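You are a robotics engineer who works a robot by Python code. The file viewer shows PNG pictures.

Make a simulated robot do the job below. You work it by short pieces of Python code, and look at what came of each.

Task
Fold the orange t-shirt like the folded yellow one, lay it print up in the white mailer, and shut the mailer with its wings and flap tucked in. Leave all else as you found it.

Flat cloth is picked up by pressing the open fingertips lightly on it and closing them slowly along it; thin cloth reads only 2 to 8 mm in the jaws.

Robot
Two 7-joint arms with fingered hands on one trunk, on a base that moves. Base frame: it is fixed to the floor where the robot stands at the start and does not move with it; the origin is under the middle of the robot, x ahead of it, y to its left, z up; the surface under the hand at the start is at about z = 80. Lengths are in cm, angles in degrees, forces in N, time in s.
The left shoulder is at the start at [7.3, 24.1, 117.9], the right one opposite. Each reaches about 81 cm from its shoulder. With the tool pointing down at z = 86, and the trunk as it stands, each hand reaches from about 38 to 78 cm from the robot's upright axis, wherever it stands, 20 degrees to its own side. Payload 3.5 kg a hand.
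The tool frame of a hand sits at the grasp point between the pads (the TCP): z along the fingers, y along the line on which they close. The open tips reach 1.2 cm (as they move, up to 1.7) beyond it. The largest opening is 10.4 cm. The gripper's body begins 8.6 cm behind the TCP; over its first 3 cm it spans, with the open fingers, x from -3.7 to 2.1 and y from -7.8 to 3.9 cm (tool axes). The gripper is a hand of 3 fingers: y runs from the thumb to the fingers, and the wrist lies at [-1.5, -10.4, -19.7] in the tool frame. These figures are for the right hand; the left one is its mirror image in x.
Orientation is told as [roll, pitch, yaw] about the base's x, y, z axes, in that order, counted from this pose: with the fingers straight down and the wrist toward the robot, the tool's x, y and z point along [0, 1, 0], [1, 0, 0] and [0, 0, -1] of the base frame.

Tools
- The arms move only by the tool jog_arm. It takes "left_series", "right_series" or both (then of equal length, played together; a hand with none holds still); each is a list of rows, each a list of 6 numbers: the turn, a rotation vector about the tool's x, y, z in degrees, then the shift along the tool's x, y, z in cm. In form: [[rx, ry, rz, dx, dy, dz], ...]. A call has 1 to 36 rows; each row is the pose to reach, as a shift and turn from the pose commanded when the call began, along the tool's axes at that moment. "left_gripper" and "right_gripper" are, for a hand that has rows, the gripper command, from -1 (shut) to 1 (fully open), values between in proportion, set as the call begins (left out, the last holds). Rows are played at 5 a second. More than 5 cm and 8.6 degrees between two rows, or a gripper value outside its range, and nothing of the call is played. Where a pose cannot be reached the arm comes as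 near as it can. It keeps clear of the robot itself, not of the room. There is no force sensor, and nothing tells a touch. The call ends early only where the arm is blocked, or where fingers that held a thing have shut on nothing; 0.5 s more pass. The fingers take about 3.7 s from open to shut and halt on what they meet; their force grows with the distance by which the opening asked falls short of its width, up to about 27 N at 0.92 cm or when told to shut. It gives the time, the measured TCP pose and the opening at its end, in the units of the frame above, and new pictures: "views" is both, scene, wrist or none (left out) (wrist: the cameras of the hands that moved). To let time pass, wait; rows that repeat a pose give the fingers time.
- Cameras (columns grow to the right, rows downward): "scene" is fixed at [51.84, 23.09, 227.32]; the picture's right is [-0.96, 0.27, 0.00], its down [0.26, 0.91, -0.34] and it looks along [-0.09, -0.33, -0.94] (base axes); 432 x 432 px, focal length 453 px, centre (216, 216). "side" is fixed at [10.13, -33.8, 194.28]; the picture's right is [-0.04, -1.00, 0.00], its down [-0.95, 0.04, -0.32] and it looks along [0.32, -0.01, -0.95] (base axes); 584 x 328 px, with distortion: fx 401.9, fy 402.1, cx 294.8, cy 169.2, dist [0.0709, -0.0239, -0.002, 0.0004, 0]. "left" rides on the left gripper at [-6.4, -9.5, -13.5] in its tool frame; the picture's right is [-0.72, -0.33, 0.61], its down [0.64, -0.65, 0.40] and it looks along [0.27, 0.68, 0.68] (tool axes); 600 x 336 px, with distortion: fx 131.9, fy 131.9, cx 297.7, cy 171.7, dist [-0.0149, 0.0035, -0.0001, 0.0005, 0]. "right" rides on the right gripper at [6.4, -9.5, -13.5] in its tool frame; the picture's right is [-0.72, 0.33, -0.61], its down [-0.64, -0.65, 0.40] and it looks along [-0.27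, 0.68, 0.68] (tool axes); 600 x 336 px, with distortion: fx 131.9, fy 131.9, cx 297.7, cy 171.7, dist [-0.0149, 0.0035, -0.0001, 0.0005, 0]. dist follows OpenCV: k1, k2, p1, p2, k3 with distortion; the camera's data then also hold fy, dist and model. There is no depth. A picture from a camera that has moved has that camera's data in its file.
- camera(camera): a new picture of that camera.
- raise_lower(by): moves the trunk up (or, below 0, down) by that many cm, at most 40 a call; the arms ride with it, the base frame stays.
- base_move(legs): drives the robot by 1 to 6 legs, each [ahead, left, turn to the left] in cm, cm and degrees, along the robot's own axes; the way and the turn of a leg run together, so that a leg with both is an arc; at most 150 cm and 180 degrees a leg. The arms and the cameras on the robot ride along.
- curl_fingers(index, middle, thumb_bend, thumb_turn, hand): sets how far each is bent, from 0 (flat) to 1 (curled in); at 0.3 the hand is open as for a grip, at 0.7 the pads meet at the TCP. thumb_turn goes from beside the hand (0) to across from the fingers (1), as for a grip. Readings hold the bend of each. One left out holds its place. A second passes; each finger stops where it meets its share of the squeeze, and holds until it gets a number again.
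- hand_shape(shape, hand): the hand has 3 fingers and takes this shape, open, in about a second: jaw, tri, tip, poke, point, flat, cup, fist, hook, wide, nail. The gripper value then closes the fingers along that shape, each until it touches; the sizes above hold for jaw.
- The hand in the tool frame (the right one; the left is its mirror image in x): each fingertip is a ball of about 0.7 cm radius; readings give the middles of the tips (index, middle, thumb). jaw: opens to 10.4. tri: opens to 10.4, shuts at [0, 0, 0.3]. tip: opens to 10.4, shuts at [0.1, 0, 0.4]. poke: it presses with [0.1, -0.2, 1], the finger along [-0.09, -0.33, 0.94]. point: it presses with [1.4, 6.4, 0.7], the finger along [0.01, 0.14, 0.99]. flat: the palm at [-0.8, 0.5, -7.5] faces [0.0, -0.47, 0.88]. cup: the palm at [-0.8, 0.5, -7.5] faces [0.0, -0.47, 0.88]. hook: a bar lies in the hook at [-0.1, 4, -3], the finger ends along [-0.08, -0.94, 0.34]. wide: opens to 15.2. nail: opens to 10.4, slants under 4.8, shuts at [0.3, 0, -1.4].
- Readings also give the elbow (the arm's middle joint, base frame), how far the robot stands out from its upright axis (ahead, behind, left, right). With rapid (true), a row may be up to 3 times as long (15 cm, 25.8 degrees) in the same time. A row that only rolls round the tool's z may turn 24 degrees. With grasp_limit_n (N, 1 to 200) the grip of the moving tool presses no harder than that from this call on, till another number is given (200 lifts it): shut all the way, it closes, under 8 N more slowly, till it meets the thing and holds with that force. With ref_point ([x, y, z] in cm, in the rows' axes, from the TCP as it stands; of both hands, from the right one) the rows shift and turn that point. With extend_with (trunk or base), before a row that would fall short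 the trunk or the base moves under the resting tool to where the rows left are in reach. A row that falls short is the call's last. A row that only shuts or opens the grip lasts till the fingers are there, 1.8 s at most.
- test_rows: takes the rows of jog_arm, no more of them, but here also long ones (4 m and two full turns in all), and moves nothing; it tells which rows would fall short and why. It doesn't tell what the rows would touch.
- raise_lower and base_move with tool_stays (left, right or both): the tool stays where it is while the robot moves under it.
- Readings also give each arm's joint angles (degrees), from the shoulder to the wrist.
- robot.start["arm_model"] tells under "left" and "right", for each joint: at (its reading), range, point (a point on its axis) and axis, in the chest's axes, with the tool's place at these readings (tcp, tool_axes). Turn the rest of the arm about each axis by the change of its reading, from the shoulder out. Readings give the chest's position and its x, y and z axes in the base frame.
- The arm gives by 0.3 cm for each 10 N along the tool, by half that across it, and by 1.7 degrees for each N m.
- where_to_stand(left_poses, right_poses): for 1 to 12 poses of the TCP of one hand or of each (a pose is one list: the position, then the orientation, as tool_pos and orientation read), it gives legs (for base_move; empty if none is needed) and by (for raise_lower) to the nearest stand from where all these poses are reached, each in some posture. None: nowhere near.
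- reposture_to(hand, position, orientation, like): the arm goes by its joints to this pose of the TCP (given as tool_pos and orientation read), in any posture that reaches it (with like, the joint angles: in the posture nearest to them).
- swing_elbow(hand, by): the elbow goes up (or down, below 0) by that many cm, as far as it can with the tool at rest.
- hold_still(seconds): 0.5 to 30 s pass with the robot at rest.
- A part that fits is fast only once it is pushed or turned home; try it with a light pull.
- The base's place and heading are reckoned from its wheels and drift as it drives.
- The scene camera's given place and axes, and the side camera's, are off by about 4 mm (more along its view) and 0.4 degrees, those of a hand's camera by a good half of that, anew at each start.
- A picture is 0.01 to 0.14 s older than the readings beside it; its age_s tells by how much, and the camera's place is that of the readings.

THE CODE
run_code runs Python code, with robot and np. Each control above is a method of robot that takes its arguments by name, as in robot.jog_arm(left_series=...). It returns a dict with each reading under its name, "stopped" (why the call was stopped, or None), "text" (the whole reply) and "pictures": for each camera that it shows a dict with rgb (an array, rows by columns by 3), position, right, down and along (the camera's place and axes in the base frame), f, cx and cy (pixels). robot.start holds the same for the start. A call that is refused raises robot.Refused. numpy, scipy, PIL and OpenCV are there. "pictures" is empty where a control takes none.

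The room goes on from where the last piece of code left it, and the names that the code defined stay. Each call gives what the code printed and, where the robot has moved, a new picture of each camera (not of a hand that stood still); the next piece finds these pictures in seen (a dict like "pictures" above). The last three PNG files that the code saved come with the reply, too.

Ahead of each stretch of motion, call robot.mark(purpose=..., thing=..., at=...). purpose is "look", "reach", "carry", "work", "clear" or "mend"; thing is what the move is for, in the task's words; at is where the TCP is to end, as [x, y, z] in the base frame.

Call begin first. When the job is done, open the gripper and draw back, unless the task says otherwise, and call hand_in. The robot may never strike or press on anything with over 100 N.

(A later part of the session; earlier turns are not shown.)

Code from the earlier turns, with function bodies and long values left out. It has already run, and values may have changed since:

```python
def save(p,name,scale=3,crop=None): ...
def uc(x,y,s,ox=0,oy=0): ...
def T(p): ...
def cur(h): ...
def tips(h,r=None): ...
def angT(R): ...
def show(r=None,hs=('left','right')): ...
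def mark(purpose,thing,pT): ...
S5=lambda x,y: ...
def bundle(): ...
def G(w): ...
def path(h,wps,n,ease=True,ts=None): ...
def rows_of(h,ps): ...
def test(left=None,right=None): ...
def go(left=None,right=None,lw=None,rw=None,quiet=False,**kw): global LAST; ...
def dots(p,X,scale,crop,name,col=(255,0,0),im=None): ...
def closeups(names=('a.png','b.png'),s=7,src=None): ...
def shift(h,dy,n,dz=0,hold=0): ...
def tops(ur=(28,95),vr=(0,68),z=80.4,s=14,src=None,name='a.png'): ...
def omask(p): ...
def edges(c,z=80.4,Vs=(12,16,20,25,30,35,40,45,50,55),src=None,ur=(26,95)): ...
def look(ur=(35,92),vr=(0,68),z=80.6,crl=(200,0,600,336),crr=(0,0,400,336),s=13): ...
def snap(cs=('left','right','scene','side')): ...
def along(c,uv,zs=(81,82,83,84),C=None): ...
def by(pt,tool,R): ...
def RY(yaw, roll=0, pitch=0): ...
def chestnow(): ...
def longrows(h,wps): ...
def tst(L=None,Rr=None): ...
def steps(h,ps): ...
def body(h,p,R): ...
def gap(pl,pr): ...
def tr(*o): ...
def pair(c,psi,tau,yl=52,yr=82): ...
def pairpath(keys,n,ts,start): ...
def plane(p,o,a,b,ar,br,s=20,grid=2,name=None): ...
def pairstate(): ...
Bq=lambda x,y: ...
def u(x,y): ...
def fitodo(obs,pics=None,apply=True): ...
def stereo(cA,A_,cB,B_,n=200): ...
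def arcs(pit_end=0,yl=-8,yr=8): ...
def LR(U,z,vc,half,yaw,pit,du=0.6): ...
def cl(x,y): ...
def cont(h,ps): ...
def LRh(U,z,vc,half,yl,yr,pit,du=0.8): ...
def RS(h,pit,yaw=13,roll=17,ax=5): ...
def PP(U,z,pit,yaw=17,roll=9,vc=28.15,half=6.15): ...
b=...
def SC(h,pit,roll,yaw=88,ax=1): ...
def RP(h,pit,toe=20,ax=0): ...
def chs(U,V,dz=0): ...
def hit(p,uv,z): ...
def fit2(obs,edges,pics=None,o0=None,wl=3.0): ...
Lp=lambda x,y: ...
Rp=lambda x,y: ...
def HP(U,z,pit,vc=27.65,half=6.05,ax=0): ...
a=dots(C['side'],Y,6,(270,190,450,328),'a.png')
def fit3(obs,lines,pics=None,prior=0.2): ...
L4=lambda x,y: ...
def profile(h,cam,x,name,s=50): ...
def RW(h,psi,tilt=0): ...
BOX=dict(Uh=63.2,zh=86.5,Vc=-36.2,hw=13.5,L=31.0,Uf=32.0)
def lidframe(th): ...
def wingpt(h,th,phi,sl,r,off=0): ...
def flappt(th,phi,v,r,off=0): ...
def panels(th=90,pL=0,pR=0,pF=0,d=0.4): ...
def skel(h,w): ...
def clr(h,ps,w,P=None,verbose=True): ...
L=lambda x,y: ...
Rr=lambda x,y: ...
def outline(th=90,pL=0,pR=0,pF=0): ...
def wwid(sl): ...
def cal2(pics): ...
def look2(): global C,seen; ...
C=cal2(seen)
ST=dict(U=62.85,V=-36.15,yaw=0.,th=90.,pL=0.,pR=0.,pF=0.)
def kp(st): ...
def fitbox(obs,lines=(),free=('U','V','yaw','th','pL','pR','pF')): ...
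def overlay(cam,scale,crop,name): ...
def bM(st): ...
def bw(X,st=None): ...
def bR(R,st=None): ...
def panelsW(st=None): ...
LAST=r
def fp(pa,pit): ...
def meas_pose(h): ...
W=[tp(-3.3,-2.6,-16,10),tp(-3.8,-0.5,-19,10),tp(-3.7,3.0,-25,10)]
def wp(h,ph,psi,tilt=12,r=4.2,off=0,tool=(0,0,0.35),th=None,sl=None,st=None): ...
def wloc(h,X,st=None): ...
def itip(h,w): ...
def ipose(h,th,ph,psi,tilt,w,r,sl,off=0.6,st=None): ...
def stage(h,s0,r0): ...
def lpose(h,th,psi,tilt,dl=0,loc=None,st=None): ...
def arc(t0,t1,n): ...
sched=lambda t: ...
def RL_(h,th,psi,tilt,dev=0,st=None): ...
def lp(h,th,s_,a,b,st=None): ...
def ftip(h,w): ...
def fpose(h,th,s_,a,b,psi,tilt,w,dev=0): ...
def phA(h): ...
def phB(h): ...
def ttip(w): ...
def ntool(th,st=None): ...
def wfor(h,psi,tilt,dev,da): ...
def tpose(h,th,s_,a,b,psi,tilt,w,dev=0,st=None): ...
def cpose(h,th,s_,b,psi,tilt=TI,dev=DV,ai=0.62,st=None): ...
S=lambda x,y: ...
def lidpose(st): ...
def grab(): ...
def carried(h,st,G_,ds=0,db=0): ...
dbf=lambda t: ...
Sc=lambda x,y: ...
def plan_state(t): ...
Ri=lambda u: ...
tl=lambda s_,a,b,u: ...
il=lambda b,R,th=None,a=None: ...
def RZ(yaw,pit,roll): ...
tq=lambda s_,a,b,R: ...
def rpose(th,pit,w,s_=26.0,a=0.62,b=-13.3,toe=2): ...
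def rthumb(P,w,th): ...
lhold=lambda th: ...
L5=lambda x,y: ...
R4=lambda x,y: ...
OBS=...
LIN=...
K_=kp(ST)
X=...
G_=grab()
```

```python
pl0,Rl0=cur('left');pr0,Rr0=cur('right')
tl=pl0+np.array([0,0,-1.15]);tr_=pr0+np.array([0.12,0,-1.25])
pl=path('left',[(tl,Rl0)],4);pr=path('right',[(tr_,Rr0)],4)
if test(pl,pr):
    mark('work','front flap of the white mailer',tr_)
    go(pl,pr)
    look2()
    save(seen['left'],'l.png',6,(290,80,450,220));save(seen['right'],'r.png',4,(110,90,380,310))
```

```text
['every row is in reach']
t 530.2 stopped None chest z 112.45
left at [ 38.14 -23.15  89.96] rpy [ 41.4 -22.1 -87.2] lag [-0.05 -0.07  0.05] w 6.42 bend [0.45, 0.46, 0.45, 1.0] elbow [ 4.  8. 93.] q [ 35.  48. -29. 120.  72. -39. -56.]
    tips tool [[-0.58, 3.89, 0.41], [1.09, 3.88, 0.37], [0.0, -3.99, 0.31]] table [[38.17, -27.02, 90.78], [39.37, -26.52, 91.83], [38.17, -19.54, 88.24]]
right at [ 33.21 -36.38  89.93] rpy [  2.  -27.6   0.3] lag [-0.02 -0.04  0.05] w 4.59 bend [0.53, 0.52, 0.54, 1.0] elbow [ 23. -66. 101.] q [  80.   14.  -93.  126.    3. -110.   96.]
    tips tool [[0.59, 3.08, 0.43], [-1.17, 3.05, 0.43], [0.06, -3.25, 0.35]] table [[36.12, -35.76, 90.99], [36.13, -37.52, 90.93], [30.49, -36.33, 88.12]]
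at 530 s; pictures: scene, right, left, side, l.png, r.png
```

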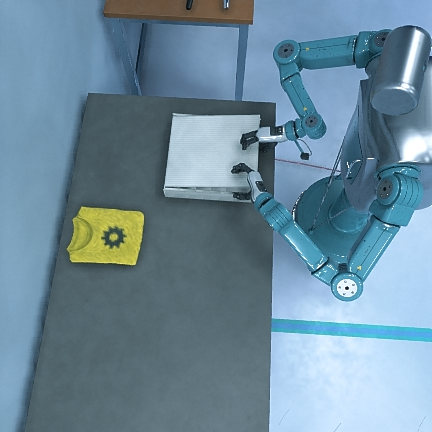

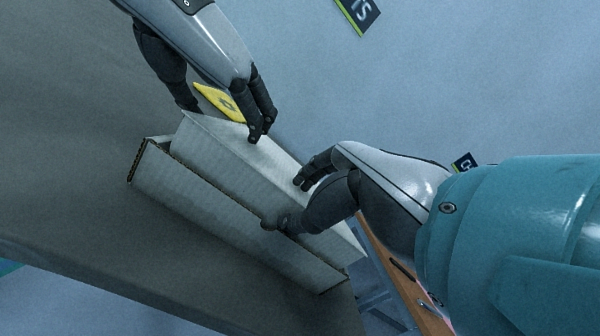

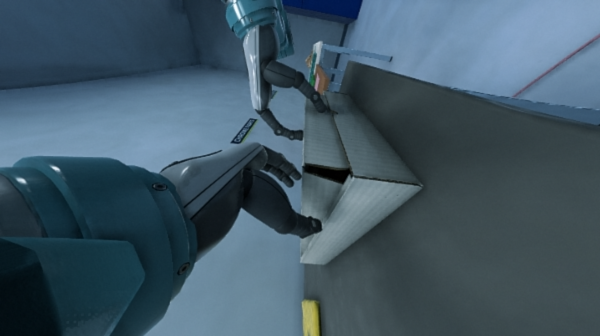

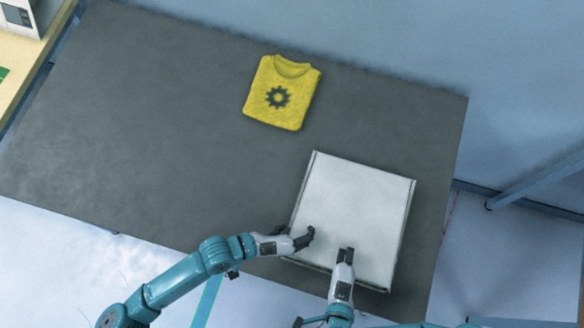

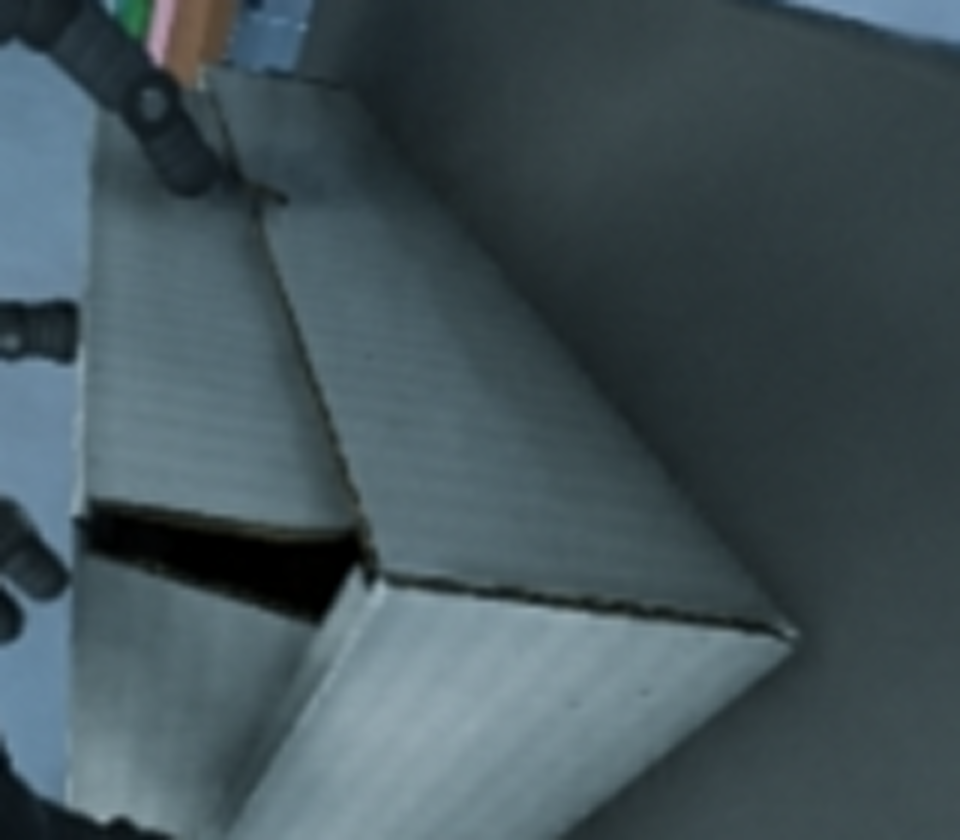

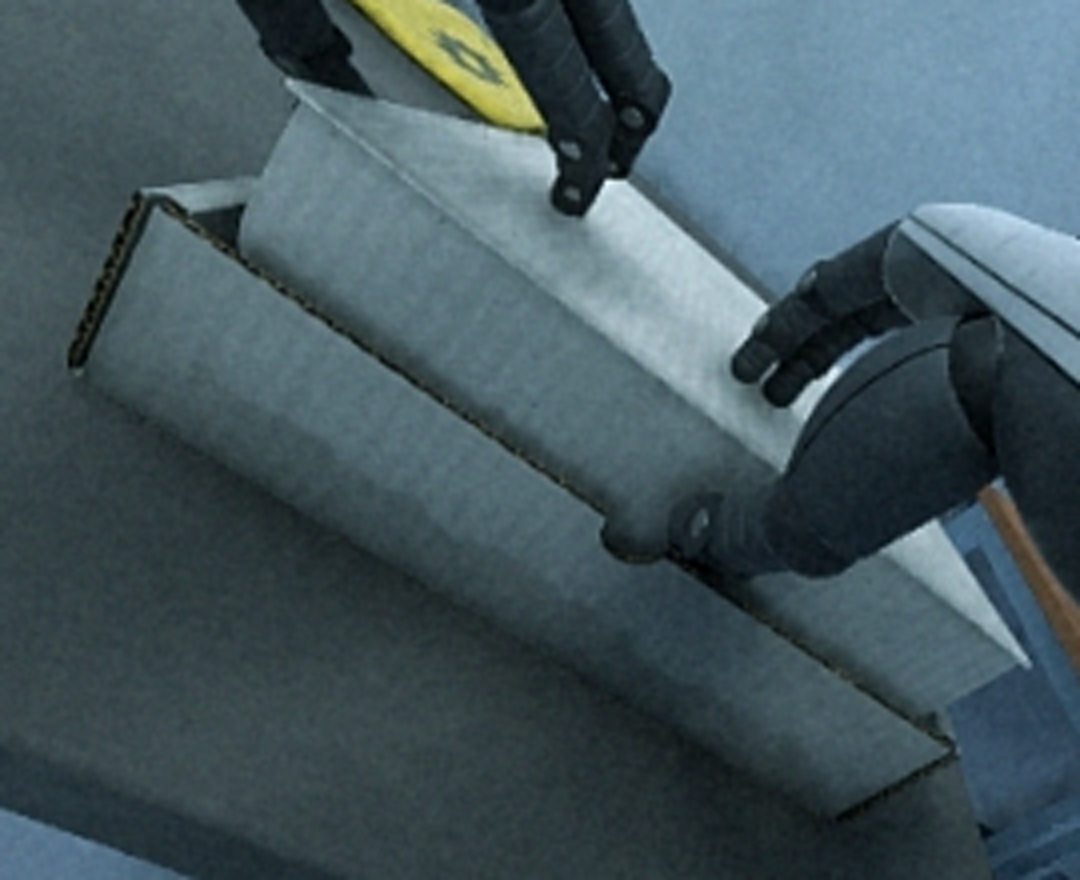

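```python
pl0,Rl0=cur('left');pr0,Rr0=cur('right')
print(ftip('right',4.6),ftip('right',7.2),ttip('right',7.2))
W=7.2
f0=tips('right')[:2].mean(0);print(f0)
a=by(f0+np.array([-0.2,0,-0.6]),ftip('right',W),Rr0)
b=by([f0[0]-0.45,f0[1],87.3],ftip('right',W),Rr0)
pr=path('right',[a,b],11,ts=np.array([0.4,1.0]))
pl=path('left',[(pl0+np.array([-0.05,0,-0.5]),Rl0),(pl0+np.array([-0.3,0,-3.4]),Rl0)],11,ts=np.array([0.4,1.0]))
for p,R in pr: print(p.round(2),'thumb(4.6)',(p+T(R@np.array(ttip('right',4.6)))).round(2),'thumb(W)',(p+T(R@np.array(ttip('right',W)))).round(2),'f',(p+T(R@np.array(ftip('right',W)))).round(2))
print(steps('right',pr),steps('left',pl));test(pl,pr)
```

```text
Traceback (most recent call last):
  File "code247", line 2, in <module>
    print(ftip('right',4.6),ftip('right',7.2),ttip('right',7.2))
                                              ~~~~^^^^^^^^^^^^^
TypeError: ttip() takes 1 positional argument but 2 were given
at 530 s; pictures: none, as the robot has not moved
```

```python
print(ftip('right',4.6),ftip('right',7.2),ttip(7.2))
W=7.2
f0=tips('right')[:2].mean(0);print(f0)
a=by(f0+np.array([-0.2,0,-0.6]),ftip('right',W),Rr0)
b=by([f0[0]-0.45,f0[1],87.3],ftip('right',W),Rr0)
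pr=path('right',[a,b],11,ts=np.array([0.4,1.0]))
pl=path('left',[(pl0+np.array([-0.05,0,-0.5]),Rl0),(pl0+np.array([-0.3,0,-3.4]),Rl0)],11,ts=np.array([0.4,1.0]))
for p,R in pr: print(p.round(2),'thumb(4.6)',(p+T(R@np.array(ttip(4.6)))).round(2),'thumb(W)',(p+T(R@np.array(ttip(W)))).round(2),'f',(p+T(R@np.array(ftip('right',W)))).round(2))
print(steps('right',pr),steps('left',pl));test(pl,pr)
```

```text
[-0.25  2.99  0.4 ] [-0.25  4.29  0.4 ] [ 0.   -4.4   0.34]
[ 36.13 -36.64  90.96]
[ 32.98 -36.36  89.76] thumb(4.6) [ 30.35 -36.36  88.01] thumb(W) [ 29.23 -36.36  87.43] f [ 36.98 -36.58  91.38]
[ 32.65 -36.38  89.57] thumb(4.6) [ 30.02 -36.38  87.82] thumb(W) [ 28.91 -36.38  87.24] f [ 36.65 -36.6   91.19]
[ 32.3  -36.4   89.31] thumb(4.6) [ 29.68 -36.4   87.56] thumb(W) [ 28.56 -36.4   86.98] f [ 36.3  -36.62  90.93]
[ 32.02 -36.42  88.98] thumb(4.6) [ 29.4  -36.41  87.23] thumb(W) [ 28.28 -36.42  86.64] f [ 36.02 -36.64  90.6 ]
[ 31.9  -36.42  88.58] thumb(4.6) [ 29.27 -36.42  86.83] thumb(W) [ 28.15 -36.42  86.25] f [ 35.9  -36.64  90.2 ]
[ 31.82 -36.42  88.11] thumb(4.6) [ 29.19 -36.42  86.36] thumb(W) [ 28.07 -36.42  85.78] f [ 35.82 -36.64  89.73]
[ 31.76 -36.42  87.59] thumb(4.6) [ 29.13 -36.42  85.84] thumb(W) [ 28.01 -36.42  85.25] f [ 35.76 -36.64  89.21]
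[ 31.72 -36.42  87.04] thumb(4.6) [ 29.09 -36.42  85.29] thumb(W) [ 27.97 -36.42  84.71] f [ 35.72 -36.64  88.66]
[ 31.69 -36.42  86.51] thumb(4.6) [ 29.07 -36.42  84.76] thumb(W) [ 27.95 -36.42  84.18] f [ 35.69 -36.64  88.13]
[ 31.68 -36.42  86.04] thumb(4.6) [ 29.06 -36.42  84.29] thumb(W) [ 27.94 -36.42  83.71] f [ 35.68 -36.64  87.66]
[ 31.68 -36.42  85.68] thumb(4.6) [ 29.05 -36.42  83.93] thumb(W) [ 27.93 -36.42  83.35] f [ 35.68 -36.64  87.3 ]
(np.float64(0.55), np.float64(0.0)) (np.float64(0.56), np.float64(0.0))
['every row is in reach']
at 530 s; pictures: scene, side
```

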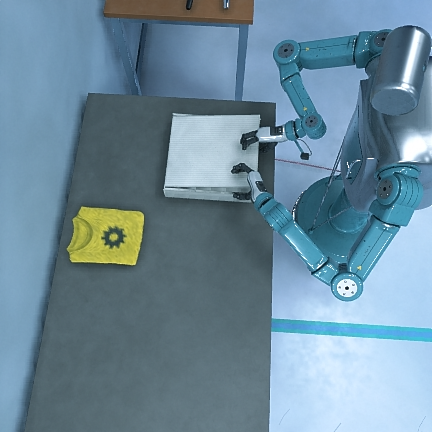

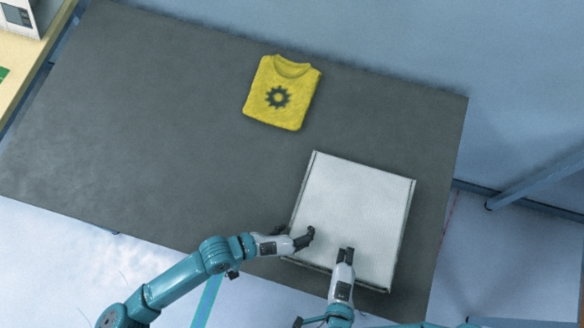

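```python
ok=True
for h,ps,w in(('left',pl,6.4),('right',pr,W)):
    p,R=ps[-1]
    for n_,a in skel(h,w).items():
        X=p+T((R@a[:,:3].T).T);m=(X[:,2]-a[:,3]).min();print(h,n_,round(m,2));ok&=m>81.5
if ok:
    mark('work','lid of the white mailer',pr[-1][0])
    go(pl,pr,rw=W)
    look2()
    save(seen['left'],'l.png',6,(270,80,430,220));save(seen['right'],'r.png',4,(110,70,400,300))
```

```text
left index 86.62
left middle 87.66
left thumb 84.13
left palm 91.13
left arm 86.11
right index 86.64
right middle 86.59
right thumb 82.72
right palm 92.49
right arm 91.16
t 532.7 stopped None chest z 112.43
left at [ 37.82 -23.09  86.59] rpy [ 41.4 -22.1 -87.2] lag [-0.06 -0.01  0.08] w 6.39 bend [0.46, 0.46, 0.45, 1.0] elbow [ 3.  8. 92.] q [ 31.  47. -31. 118.  73. -35. -62.]
    tips tool [[-0.58, 3.89, 0.41], [1.09, 3.88, 0.37], [0.0, -3.99, 0.31]] table [[37.85, -26.96, 87.41], [39.05, -26.46, 88.46], [37.85, -19.48, 84.87]]
right at [ 31.72 -36.49  85.82] rpy [  2.  -27.8   0.3] lag [ 0.04 -0.07  0.14] w 7.47 bend [0.42, 0.42, 0.41, 0.99] elbow [ 22. -66.  99.] q [  76.   14.  -99.  124.   -3. -109.   99.]
    tips tool [[0.59, 4.28, 0.36], [-1.14, 4.3, 0.41], [0.07, -4.41, 0.33]] table [[35.66, -35.86, 87.52], [35.74, -37.59, 87.43], [27.97, -36.43, 83.47]]
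at 533 s; pictures: scene, right, left, side, l.png, r.png
```

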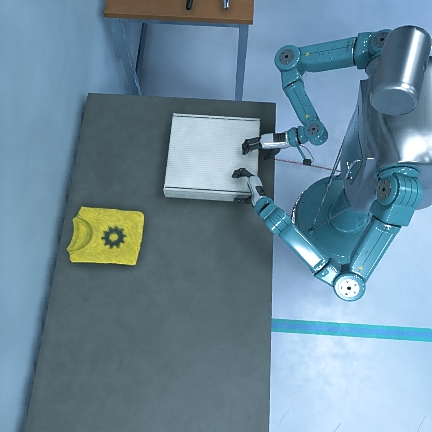

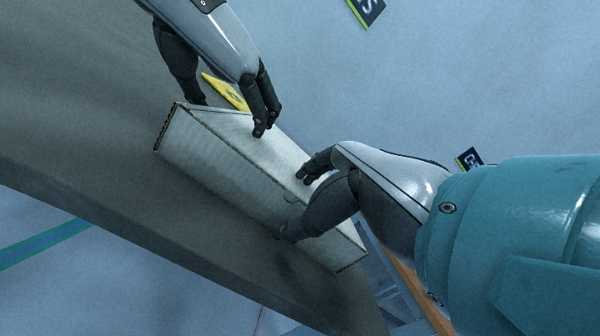

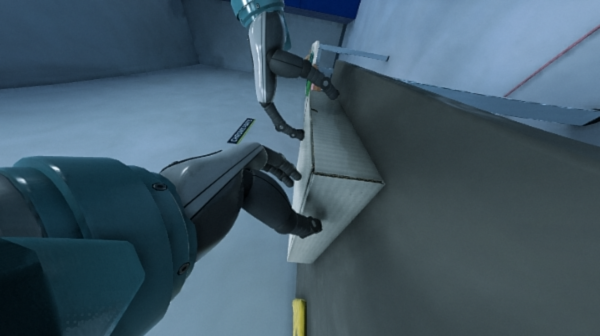

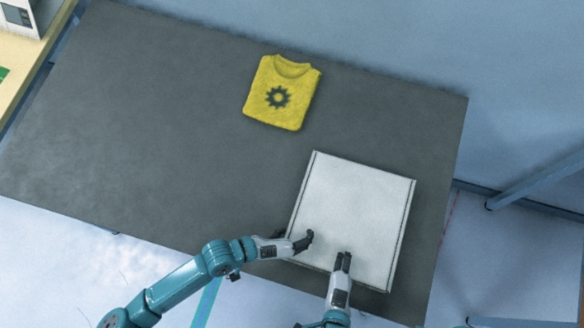

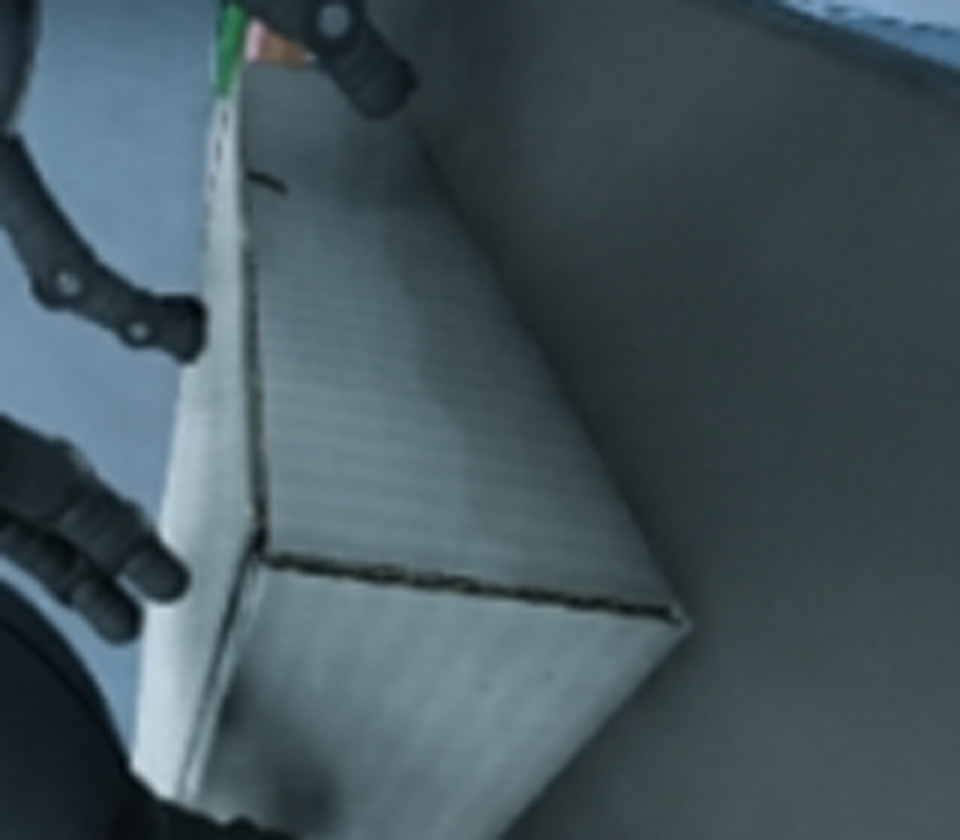

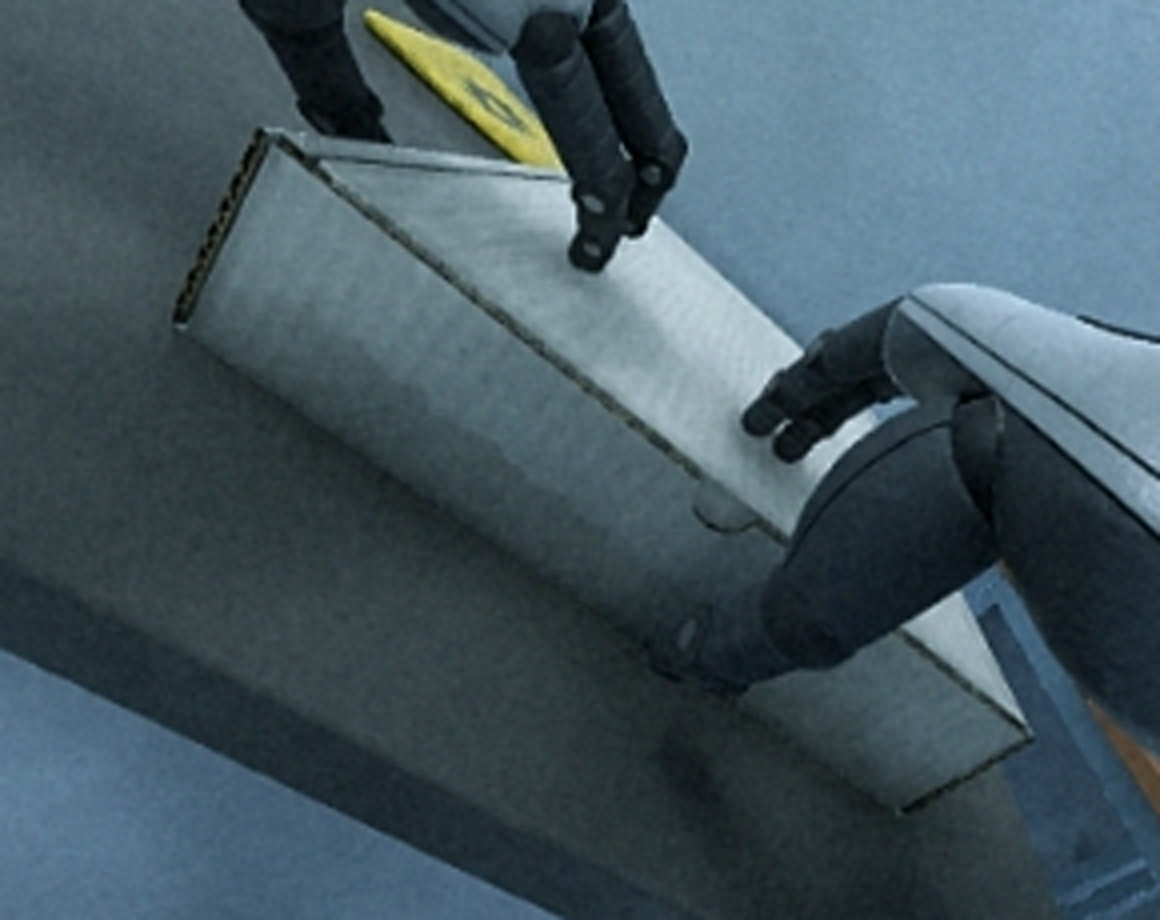

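```python
pl0,Rl0=cur('left');pr0,Rr0=cur('right')
pl=path('left',[(pl0+np.array([0,0,-0.55]),Rl0)],3);pr=path('right',[(pr0+np.array([0,0,-0.55]),Rr0)],3)
mark('work','lid of the white mailer',pr[-1][0])
go(pl,pr)
look2()
save(seen['left'],'l.png',6,(270,80,430,220));save(seen['right'],'r.png',4,(110,70,400,300))
```

```text
t 533.7 stopped None chest z 112.43
left at [ 37.75 -23.11  86.08] rpy [ 41.4 -22.2 -87.2] lag [-0.13 -0.02  0.12] w 6.39 bend [0.46, 0.46, 0.45, 1.0] elbow [ 3.  8. 92.] q [ 30.  47. -31. 117.  73. -34. -63.]
    tips tool [[-0.58, 3.89, 0.41], [1.09, 3.88, 0.37], [0.0, -3.99, 0.31]] table [[37.78, -26.97, 86.91], [38.98, -26.47, 87.96], [37.78, -19.49, 84.36]]
right at [ 31.71 -36.47  85.35] rpy [  2.  -27.9   0.3] lag [ 0.03 -0.05  0.22] w 7.41 bend [0.42, 0.43, 0.41, 0.99] elbow [ 22. -65.  98.] q [  76.   14.  -99.  124.   -3. -109.   99.]
    tips tool [[0.59, 4.28, 0.36], [-1.18, 4.38, 0.35], [0.07, -4.41, 0.33]] table [[35.65, -35.84, 87.05], [35.77, -37.61, 87.05], [27.97, -36.41, 83.0]]
at 534 s; pictures: scene, right, left, side, l.png, r.png
```

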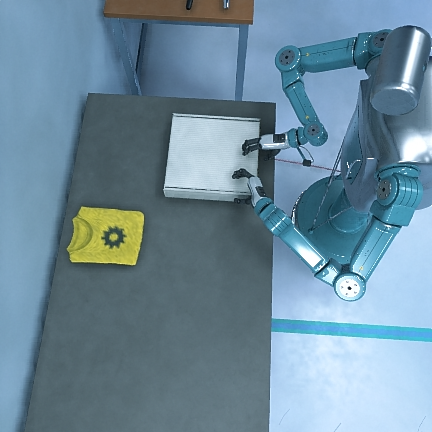

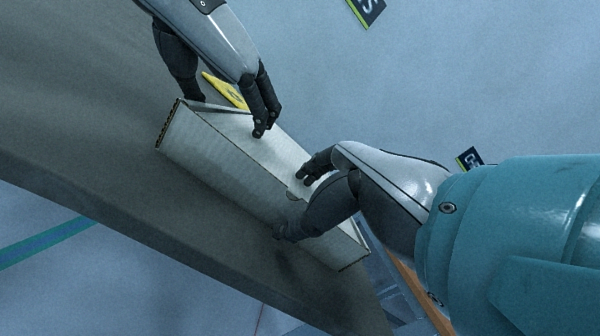

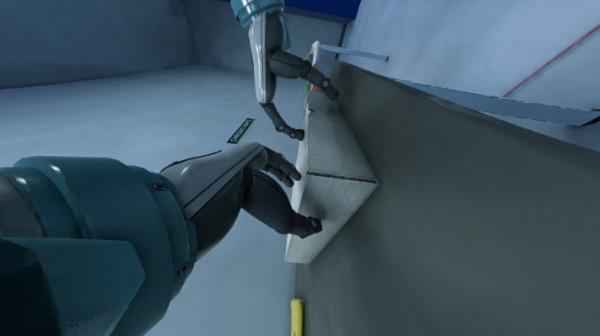

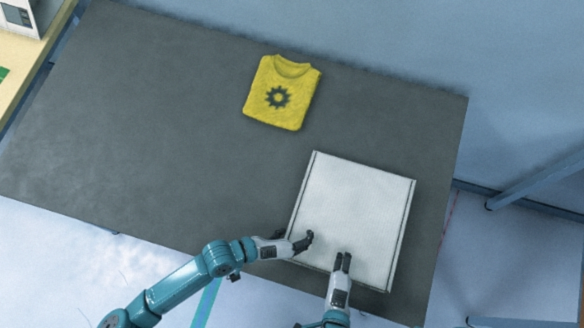

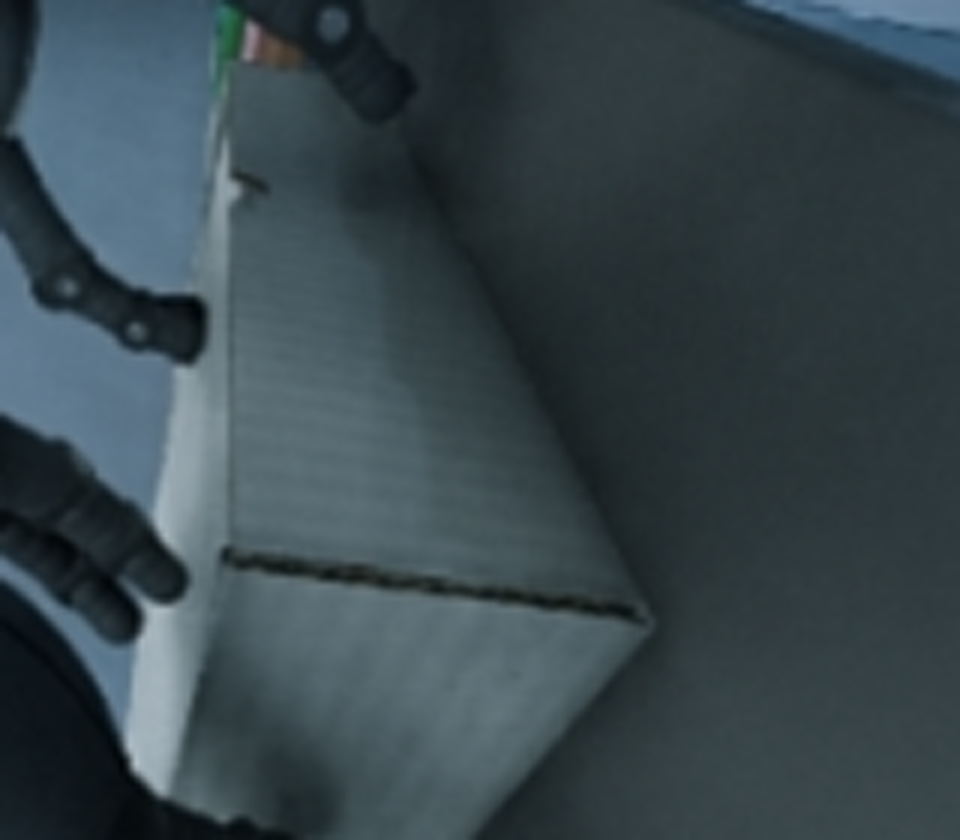

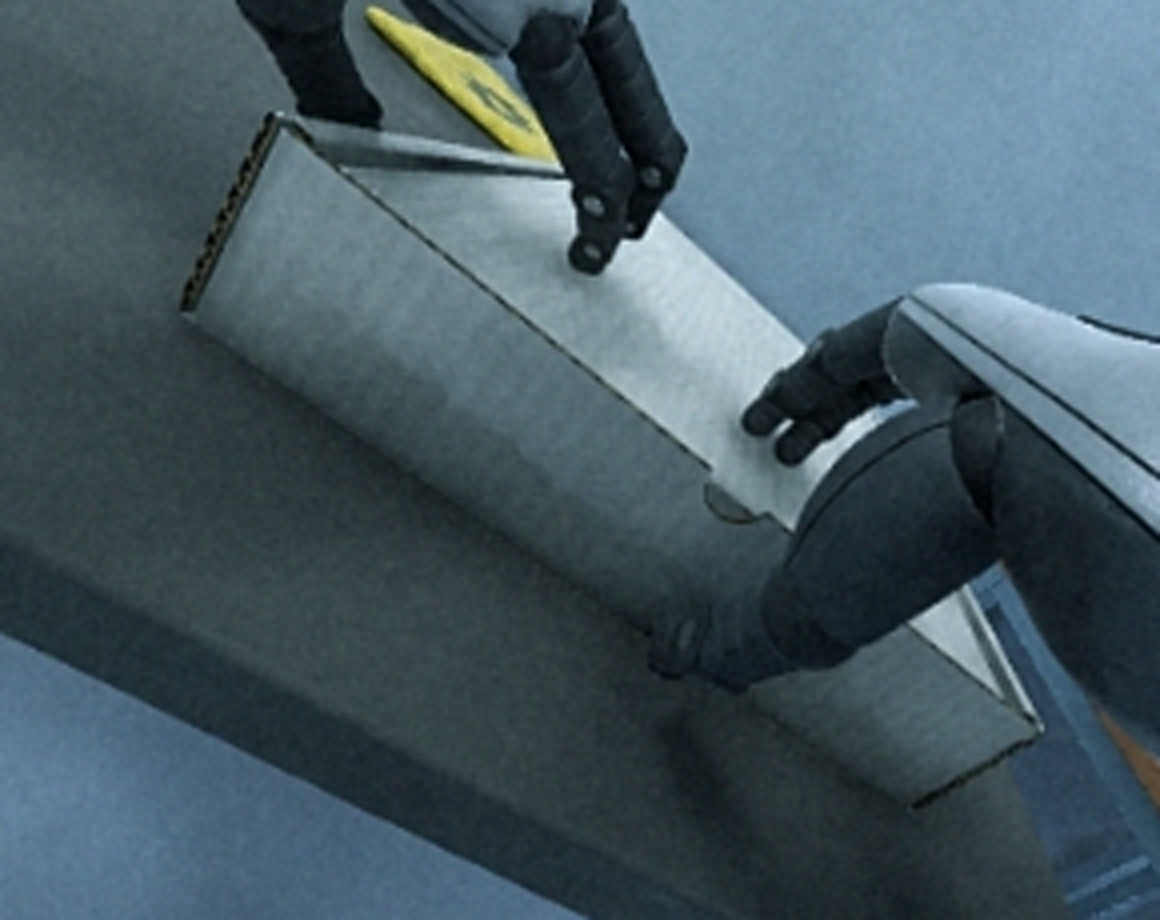

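```python
pl0,Rl0=cur('left');pr0,Rr0=cur('right')
pl=path('left',[(pl0+np.array([0,0,0.9]),Rl0),(pl0+np.array([0,0,3.0]),Rl0)],7,ts=np.array([.5,1.]));pr=path('right',[(pr0+np.array([0,0,0.9]),Rr0),(pr0+np.array([0,0,3.0]),Rr0)],7,ts=np.array([.5,1.]))
mark('clear','lid of the white mailer',pr[-1][0])
go(pl,pr)
look2()
save(seen['left'],'l.png',6,(270,80,430,220));save(seen['right'],'r.png',4,(110,90,400,320))
```

```text
t 535.6 stopped None chest z 112.42
left at [ 37.78 -23.13  89.03] rpy [ 41.4 -22.1 -87.2] lag [-0.11 -0.04  0.07] w 6.39 bend [0.46, 0.46, 0.45, 1.0] elbow [ 4.  8. 93.] q [ 33.  48. -30. 120.  72. -38. -57.]
    tips tool [[-0.58, 3.89, 0.41], [1.09, 3.88, 0.37], [0.0, -3.99, 0.31]] table [[37.81, -26.99, 89.85], [39.01, -26.5, 90.9], [37.81, -19.51, 87.31]]
right at [ 31.66 -36.47  88.15] rpy [  2.1 -27.5   0.3] lag [-0.02 -0.05  0.02] w 7.44 bend [0.42, 0.43, 0.41, 0.99] elbow [ 22. -65. 100.] q [  78.   14.  -96.  127.    1. -112.   98.]
    tips tool [[0.59, 4.28, 0.36], [-1.12, 4.29, 0.41], [0.07, -4.41, 0.33]] table [[35.61, -35.84, 89.83], [35.68, -37.55, 89.73], [27.9, -36.41, 85.82]]
at 536 s; pictures: scene, right, left, side, l.png, r.png
```

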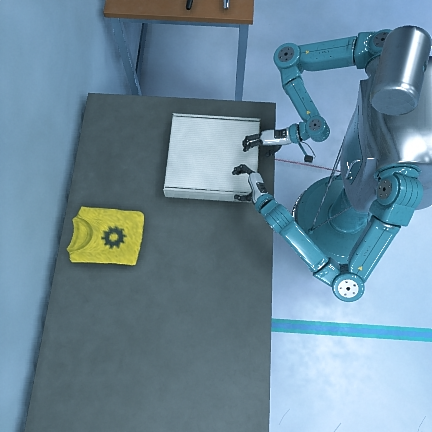

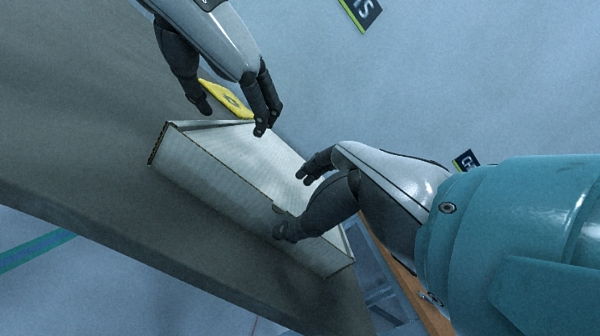

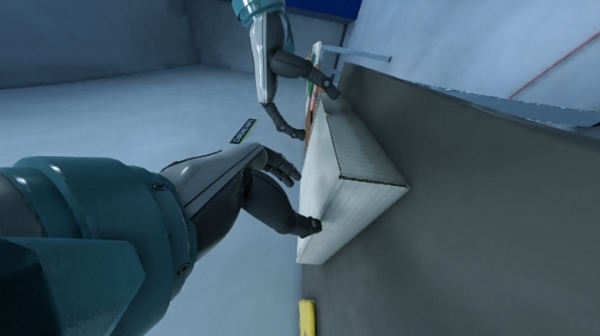

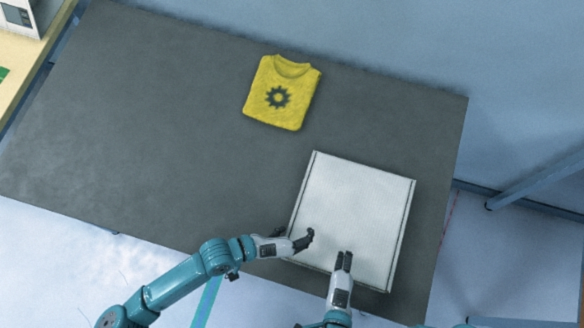

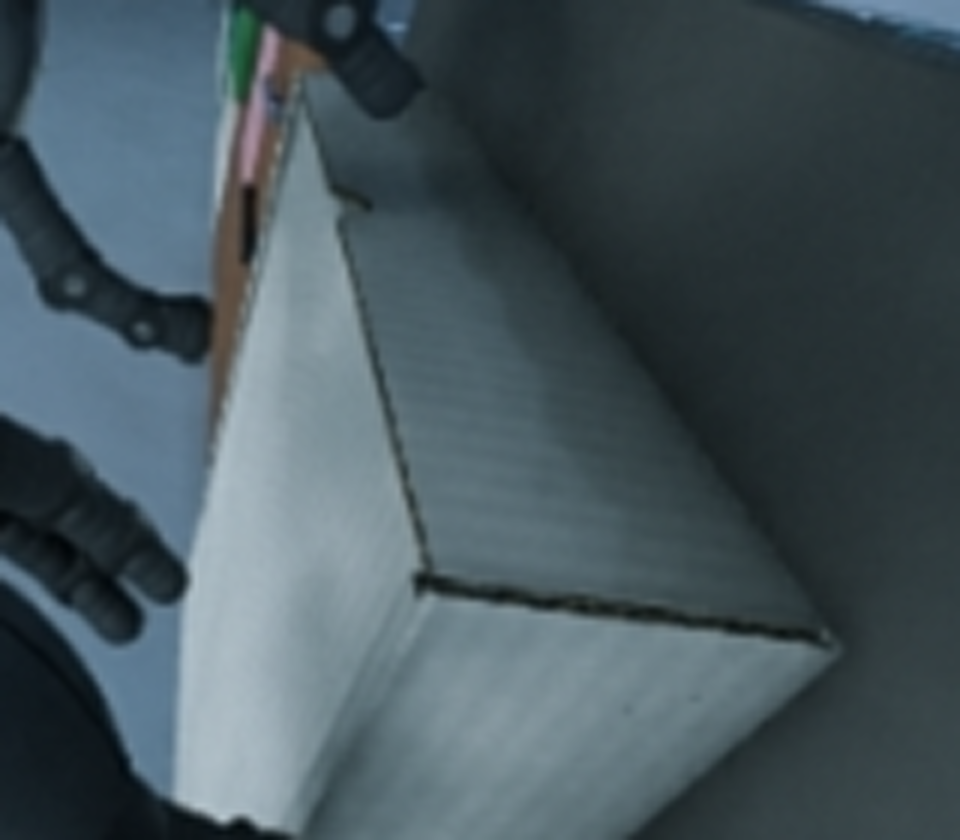

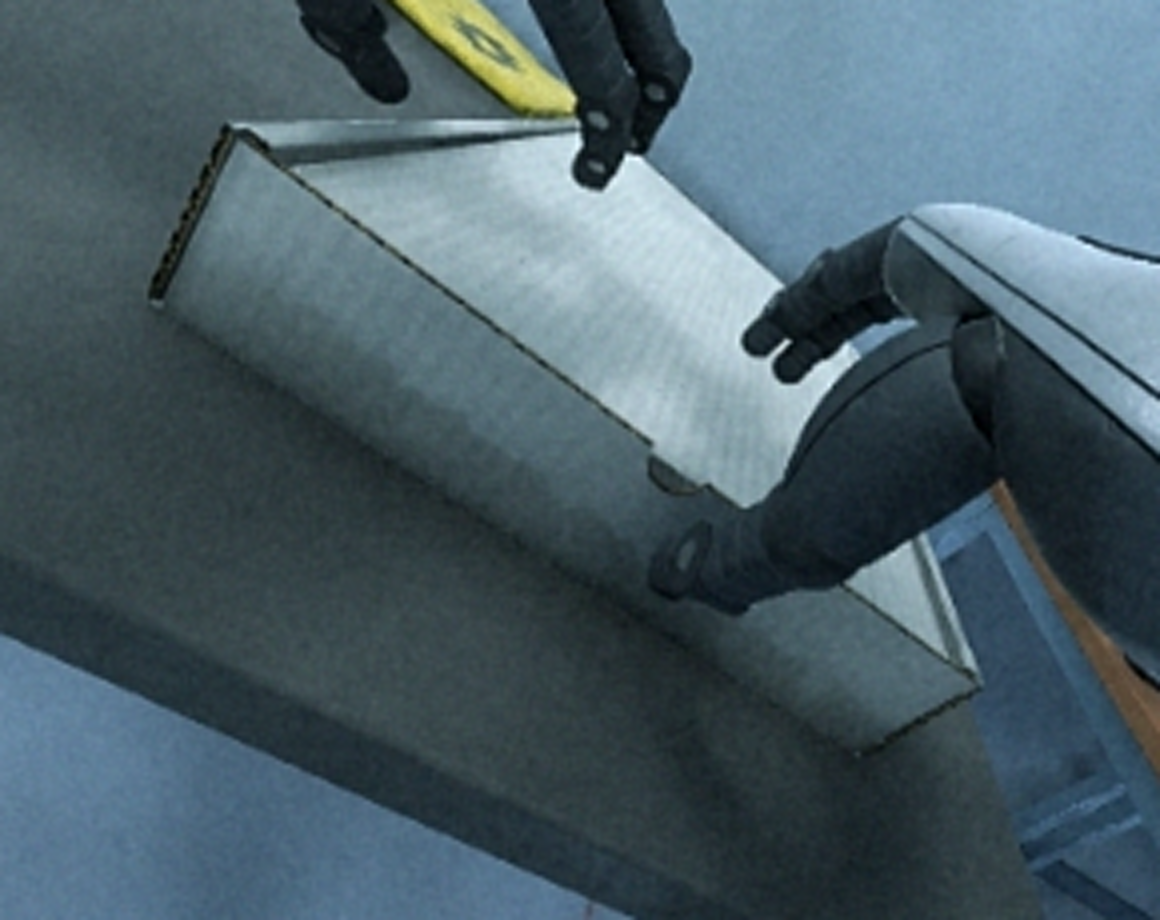

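```python
pl0,Rl0=cur('left');pr0,Rr0=cur('right')
pl=path('left',[(pl0+np.array([-0.5,2,5.0]),Rl0),(np.array([34,-10,104.]),Rl0)],12)
pr=path('right',[(pr0+np.array([-0.3,-0.5,5.5]),RP('right',-36,2)),(np.array([31,-42,105.]),RP('right',-55,2))],12)
print(steps('left',pl),steps('right',pr));ok=test(pl,pr)
ST['th']=-0.8;ST['pF']=90
P=panelsW();clr('left',pl,10.4,P);clr('right',pr,10.4,P)
```

```text
(np.float64(2.13), np.float64(0.0)) (np.float64(1.85), np.float64(2.85))
["right hand would fall short: row 8, 9, 10, 11, 12 (row 8: the arm would meet the robot's body; short by 1.1 cm and 2.0 degrees; the last pose is in reach with the trunk moved by 5.0 cm; with extend_with the robot looks for a place from which the rows are in reach)"]
left ['2.9 th/walls', '3.9 th/walls', '5.4 th/walls', '7.1 th/walls', '9.0 th/walls', '11.1 th/walls', '13.2 th/walls', '14.8 in/walls', '16.1 in/walls', '17.2 in/walls', '18.2 in/walls', '18.9 in/walls']
right ['3.5 th/walls', '3.5 th/walls', '3.8 th/walls', '4.4 th/walls', '5.4 th/walls', '6.6 th/walls', '7.8 th/walls', '9.1 th/walls', '10.3 th/walls', '11.4 th/walls', '12.3 th/walls', '13.0 th/walls']
at 536 s; pictures: scene, side
```

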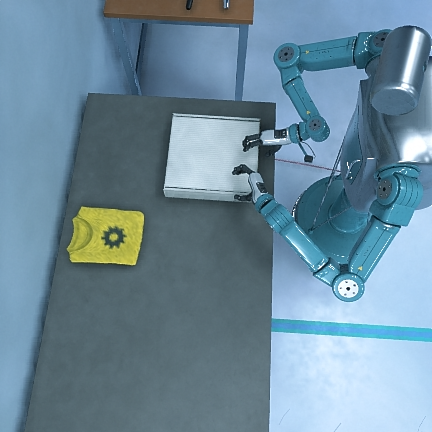

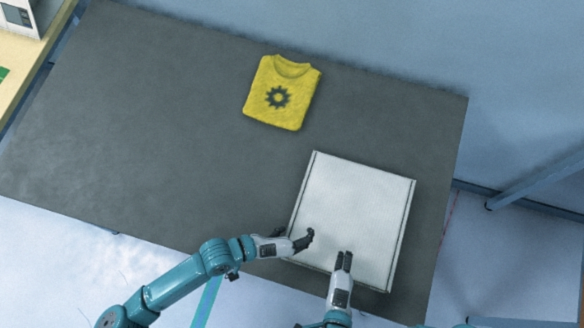

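```python
cands=[]
for tgt,yaw,pit in (([35,-42,105.],0,-50),([33,-42,105.],25,-45),([32,-44,105.],35,-45),([35,-40,105.],20,-45)):
    R1=RZ(yaw,pit,2);Rm=RZ(yaw*0.3,-27.5+(pit+27.5)*0.4,2)
    pr=path('right',[(pr0+np.array([0,-0.5,5.5]),Rm),(np.array(tgt),R1)],12)
    print(tgt,yaw,pit,steps('right',pr));ok=test(pl,pr)
    if ok: cands.append(pr);clr('right',pr,10.4,P)
```

```text
[35, -42, 105.0] 0 -50 (np.float64(1.89), np.float64(2.5))
['every row is in reach']
right ['3.4 th/walls', '3.3 th/walls', '3.5 th/walls', '4.2 th/walls', '5.2 th/walls', '6.3 th/walls', '7.6 th/walls', '8.8 th/walls', '10.1 th/walls', '11.2 th/walls', '12.2 th/walls', '12.9 th/walls']
[33, -42, 105.0] 25 -45 (np.float64(1.85), np.float64(3.14))
['right hand would fall short: row 8, 9, 10, 11, 12 (row 8: joint 4 at its end (1 is at the shoulder); short by 0.6 cm and 1.0 degrees; the last pose is in reach with the trunk moved by 5.0 cm; with extend_with the robot looks for a place from which the rows are in reach)']
[32, -44, 105.0] 35 -45 (np.float64(1.99), np.float64(4.03))
['right hand would fall short: row 7, 8, 9, 10, 11, 12 (row 7: joint 4 at its end (1 is at the shoulder); short by 0.3 cm and 1.0 degrees; the last pose is in reach with the trunk moved by 5.0 cm; with extend_with the robot looks for a place from which the rows are in reach)']
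[35, -40, 105.0] 20 -45 (np.float64(1.83), np.float64(2.73))
['every row is in reach']
right ['3.4 th/walls', '3.4 th/walls', '3.6 th/walls', '4.3 th/walls', '5.3 th/walls', '6.5 th/walls', '7.7 th/walls', '9.0 th/walls', '10.3 th/walls', '11.5 th/walls', '12.5 th/walls', '13.3 th/walls']
at 536 s; pictures: scene, side
```

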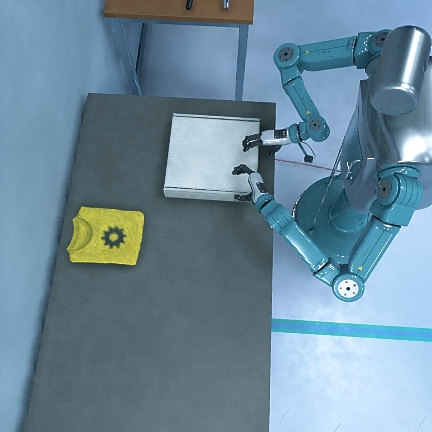

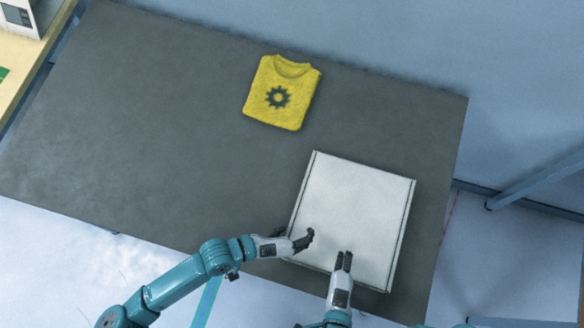

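```python
pr=cands[0]
mark('clear','white mailer',pr[-1][0])
go(pl,pr,lw=10.4,rw=10.4)
look2()
save(seen['left'],'l.png',2);save(seen['right'],'r.png',2);save(seen['side'],'s.png',4,(230,40,480,328))
```

```text
t 538.4 stopped None chest z 112.39
left at [ 33.89 -10.07 104.08] rpy [ 41.5 -21.7 -87.3] lag [-0.11 -0.07  0.08] w 9.78 bend [0.31, 0.3, 0.33, 0.98] elbow [ -2.  16. 104.] q [ 24.  72.   6. 123. 112. -49. -68.]
    tips tool [[-0.57, 5.7, 0.32], [1.14, 5.88, 0.4], [0.04, -5.99, 0.08]] table [[33.94, -15.6, 105.61], [35.26, -15.31, 106.68], [33.71, -4.52, 101.83]]
right at [ 34.99 -42.11 105.  ] rpy [  2.  -50.   -0.2] lag [-0.01 -0.11  0.  ] w 9.69 bend [0.31, 0.3, 0.34, 0.98] elbow [ 17. -66.  92.] q [  58.   14.  -60.  140.  -30. -104.   50.]
    tips tool [[0.56, 5.52, 0.4], [-1.05, 5.9, 0.38], [0.01, -5.86, 0.2]] table [[38.83, -41.55, 108.98], [39.1, -43.16, 109.25], [31.38, -42.09, 100.38]]
at 540 s; pictures: scene, right, left, side, l.png, r.png, s.png
```

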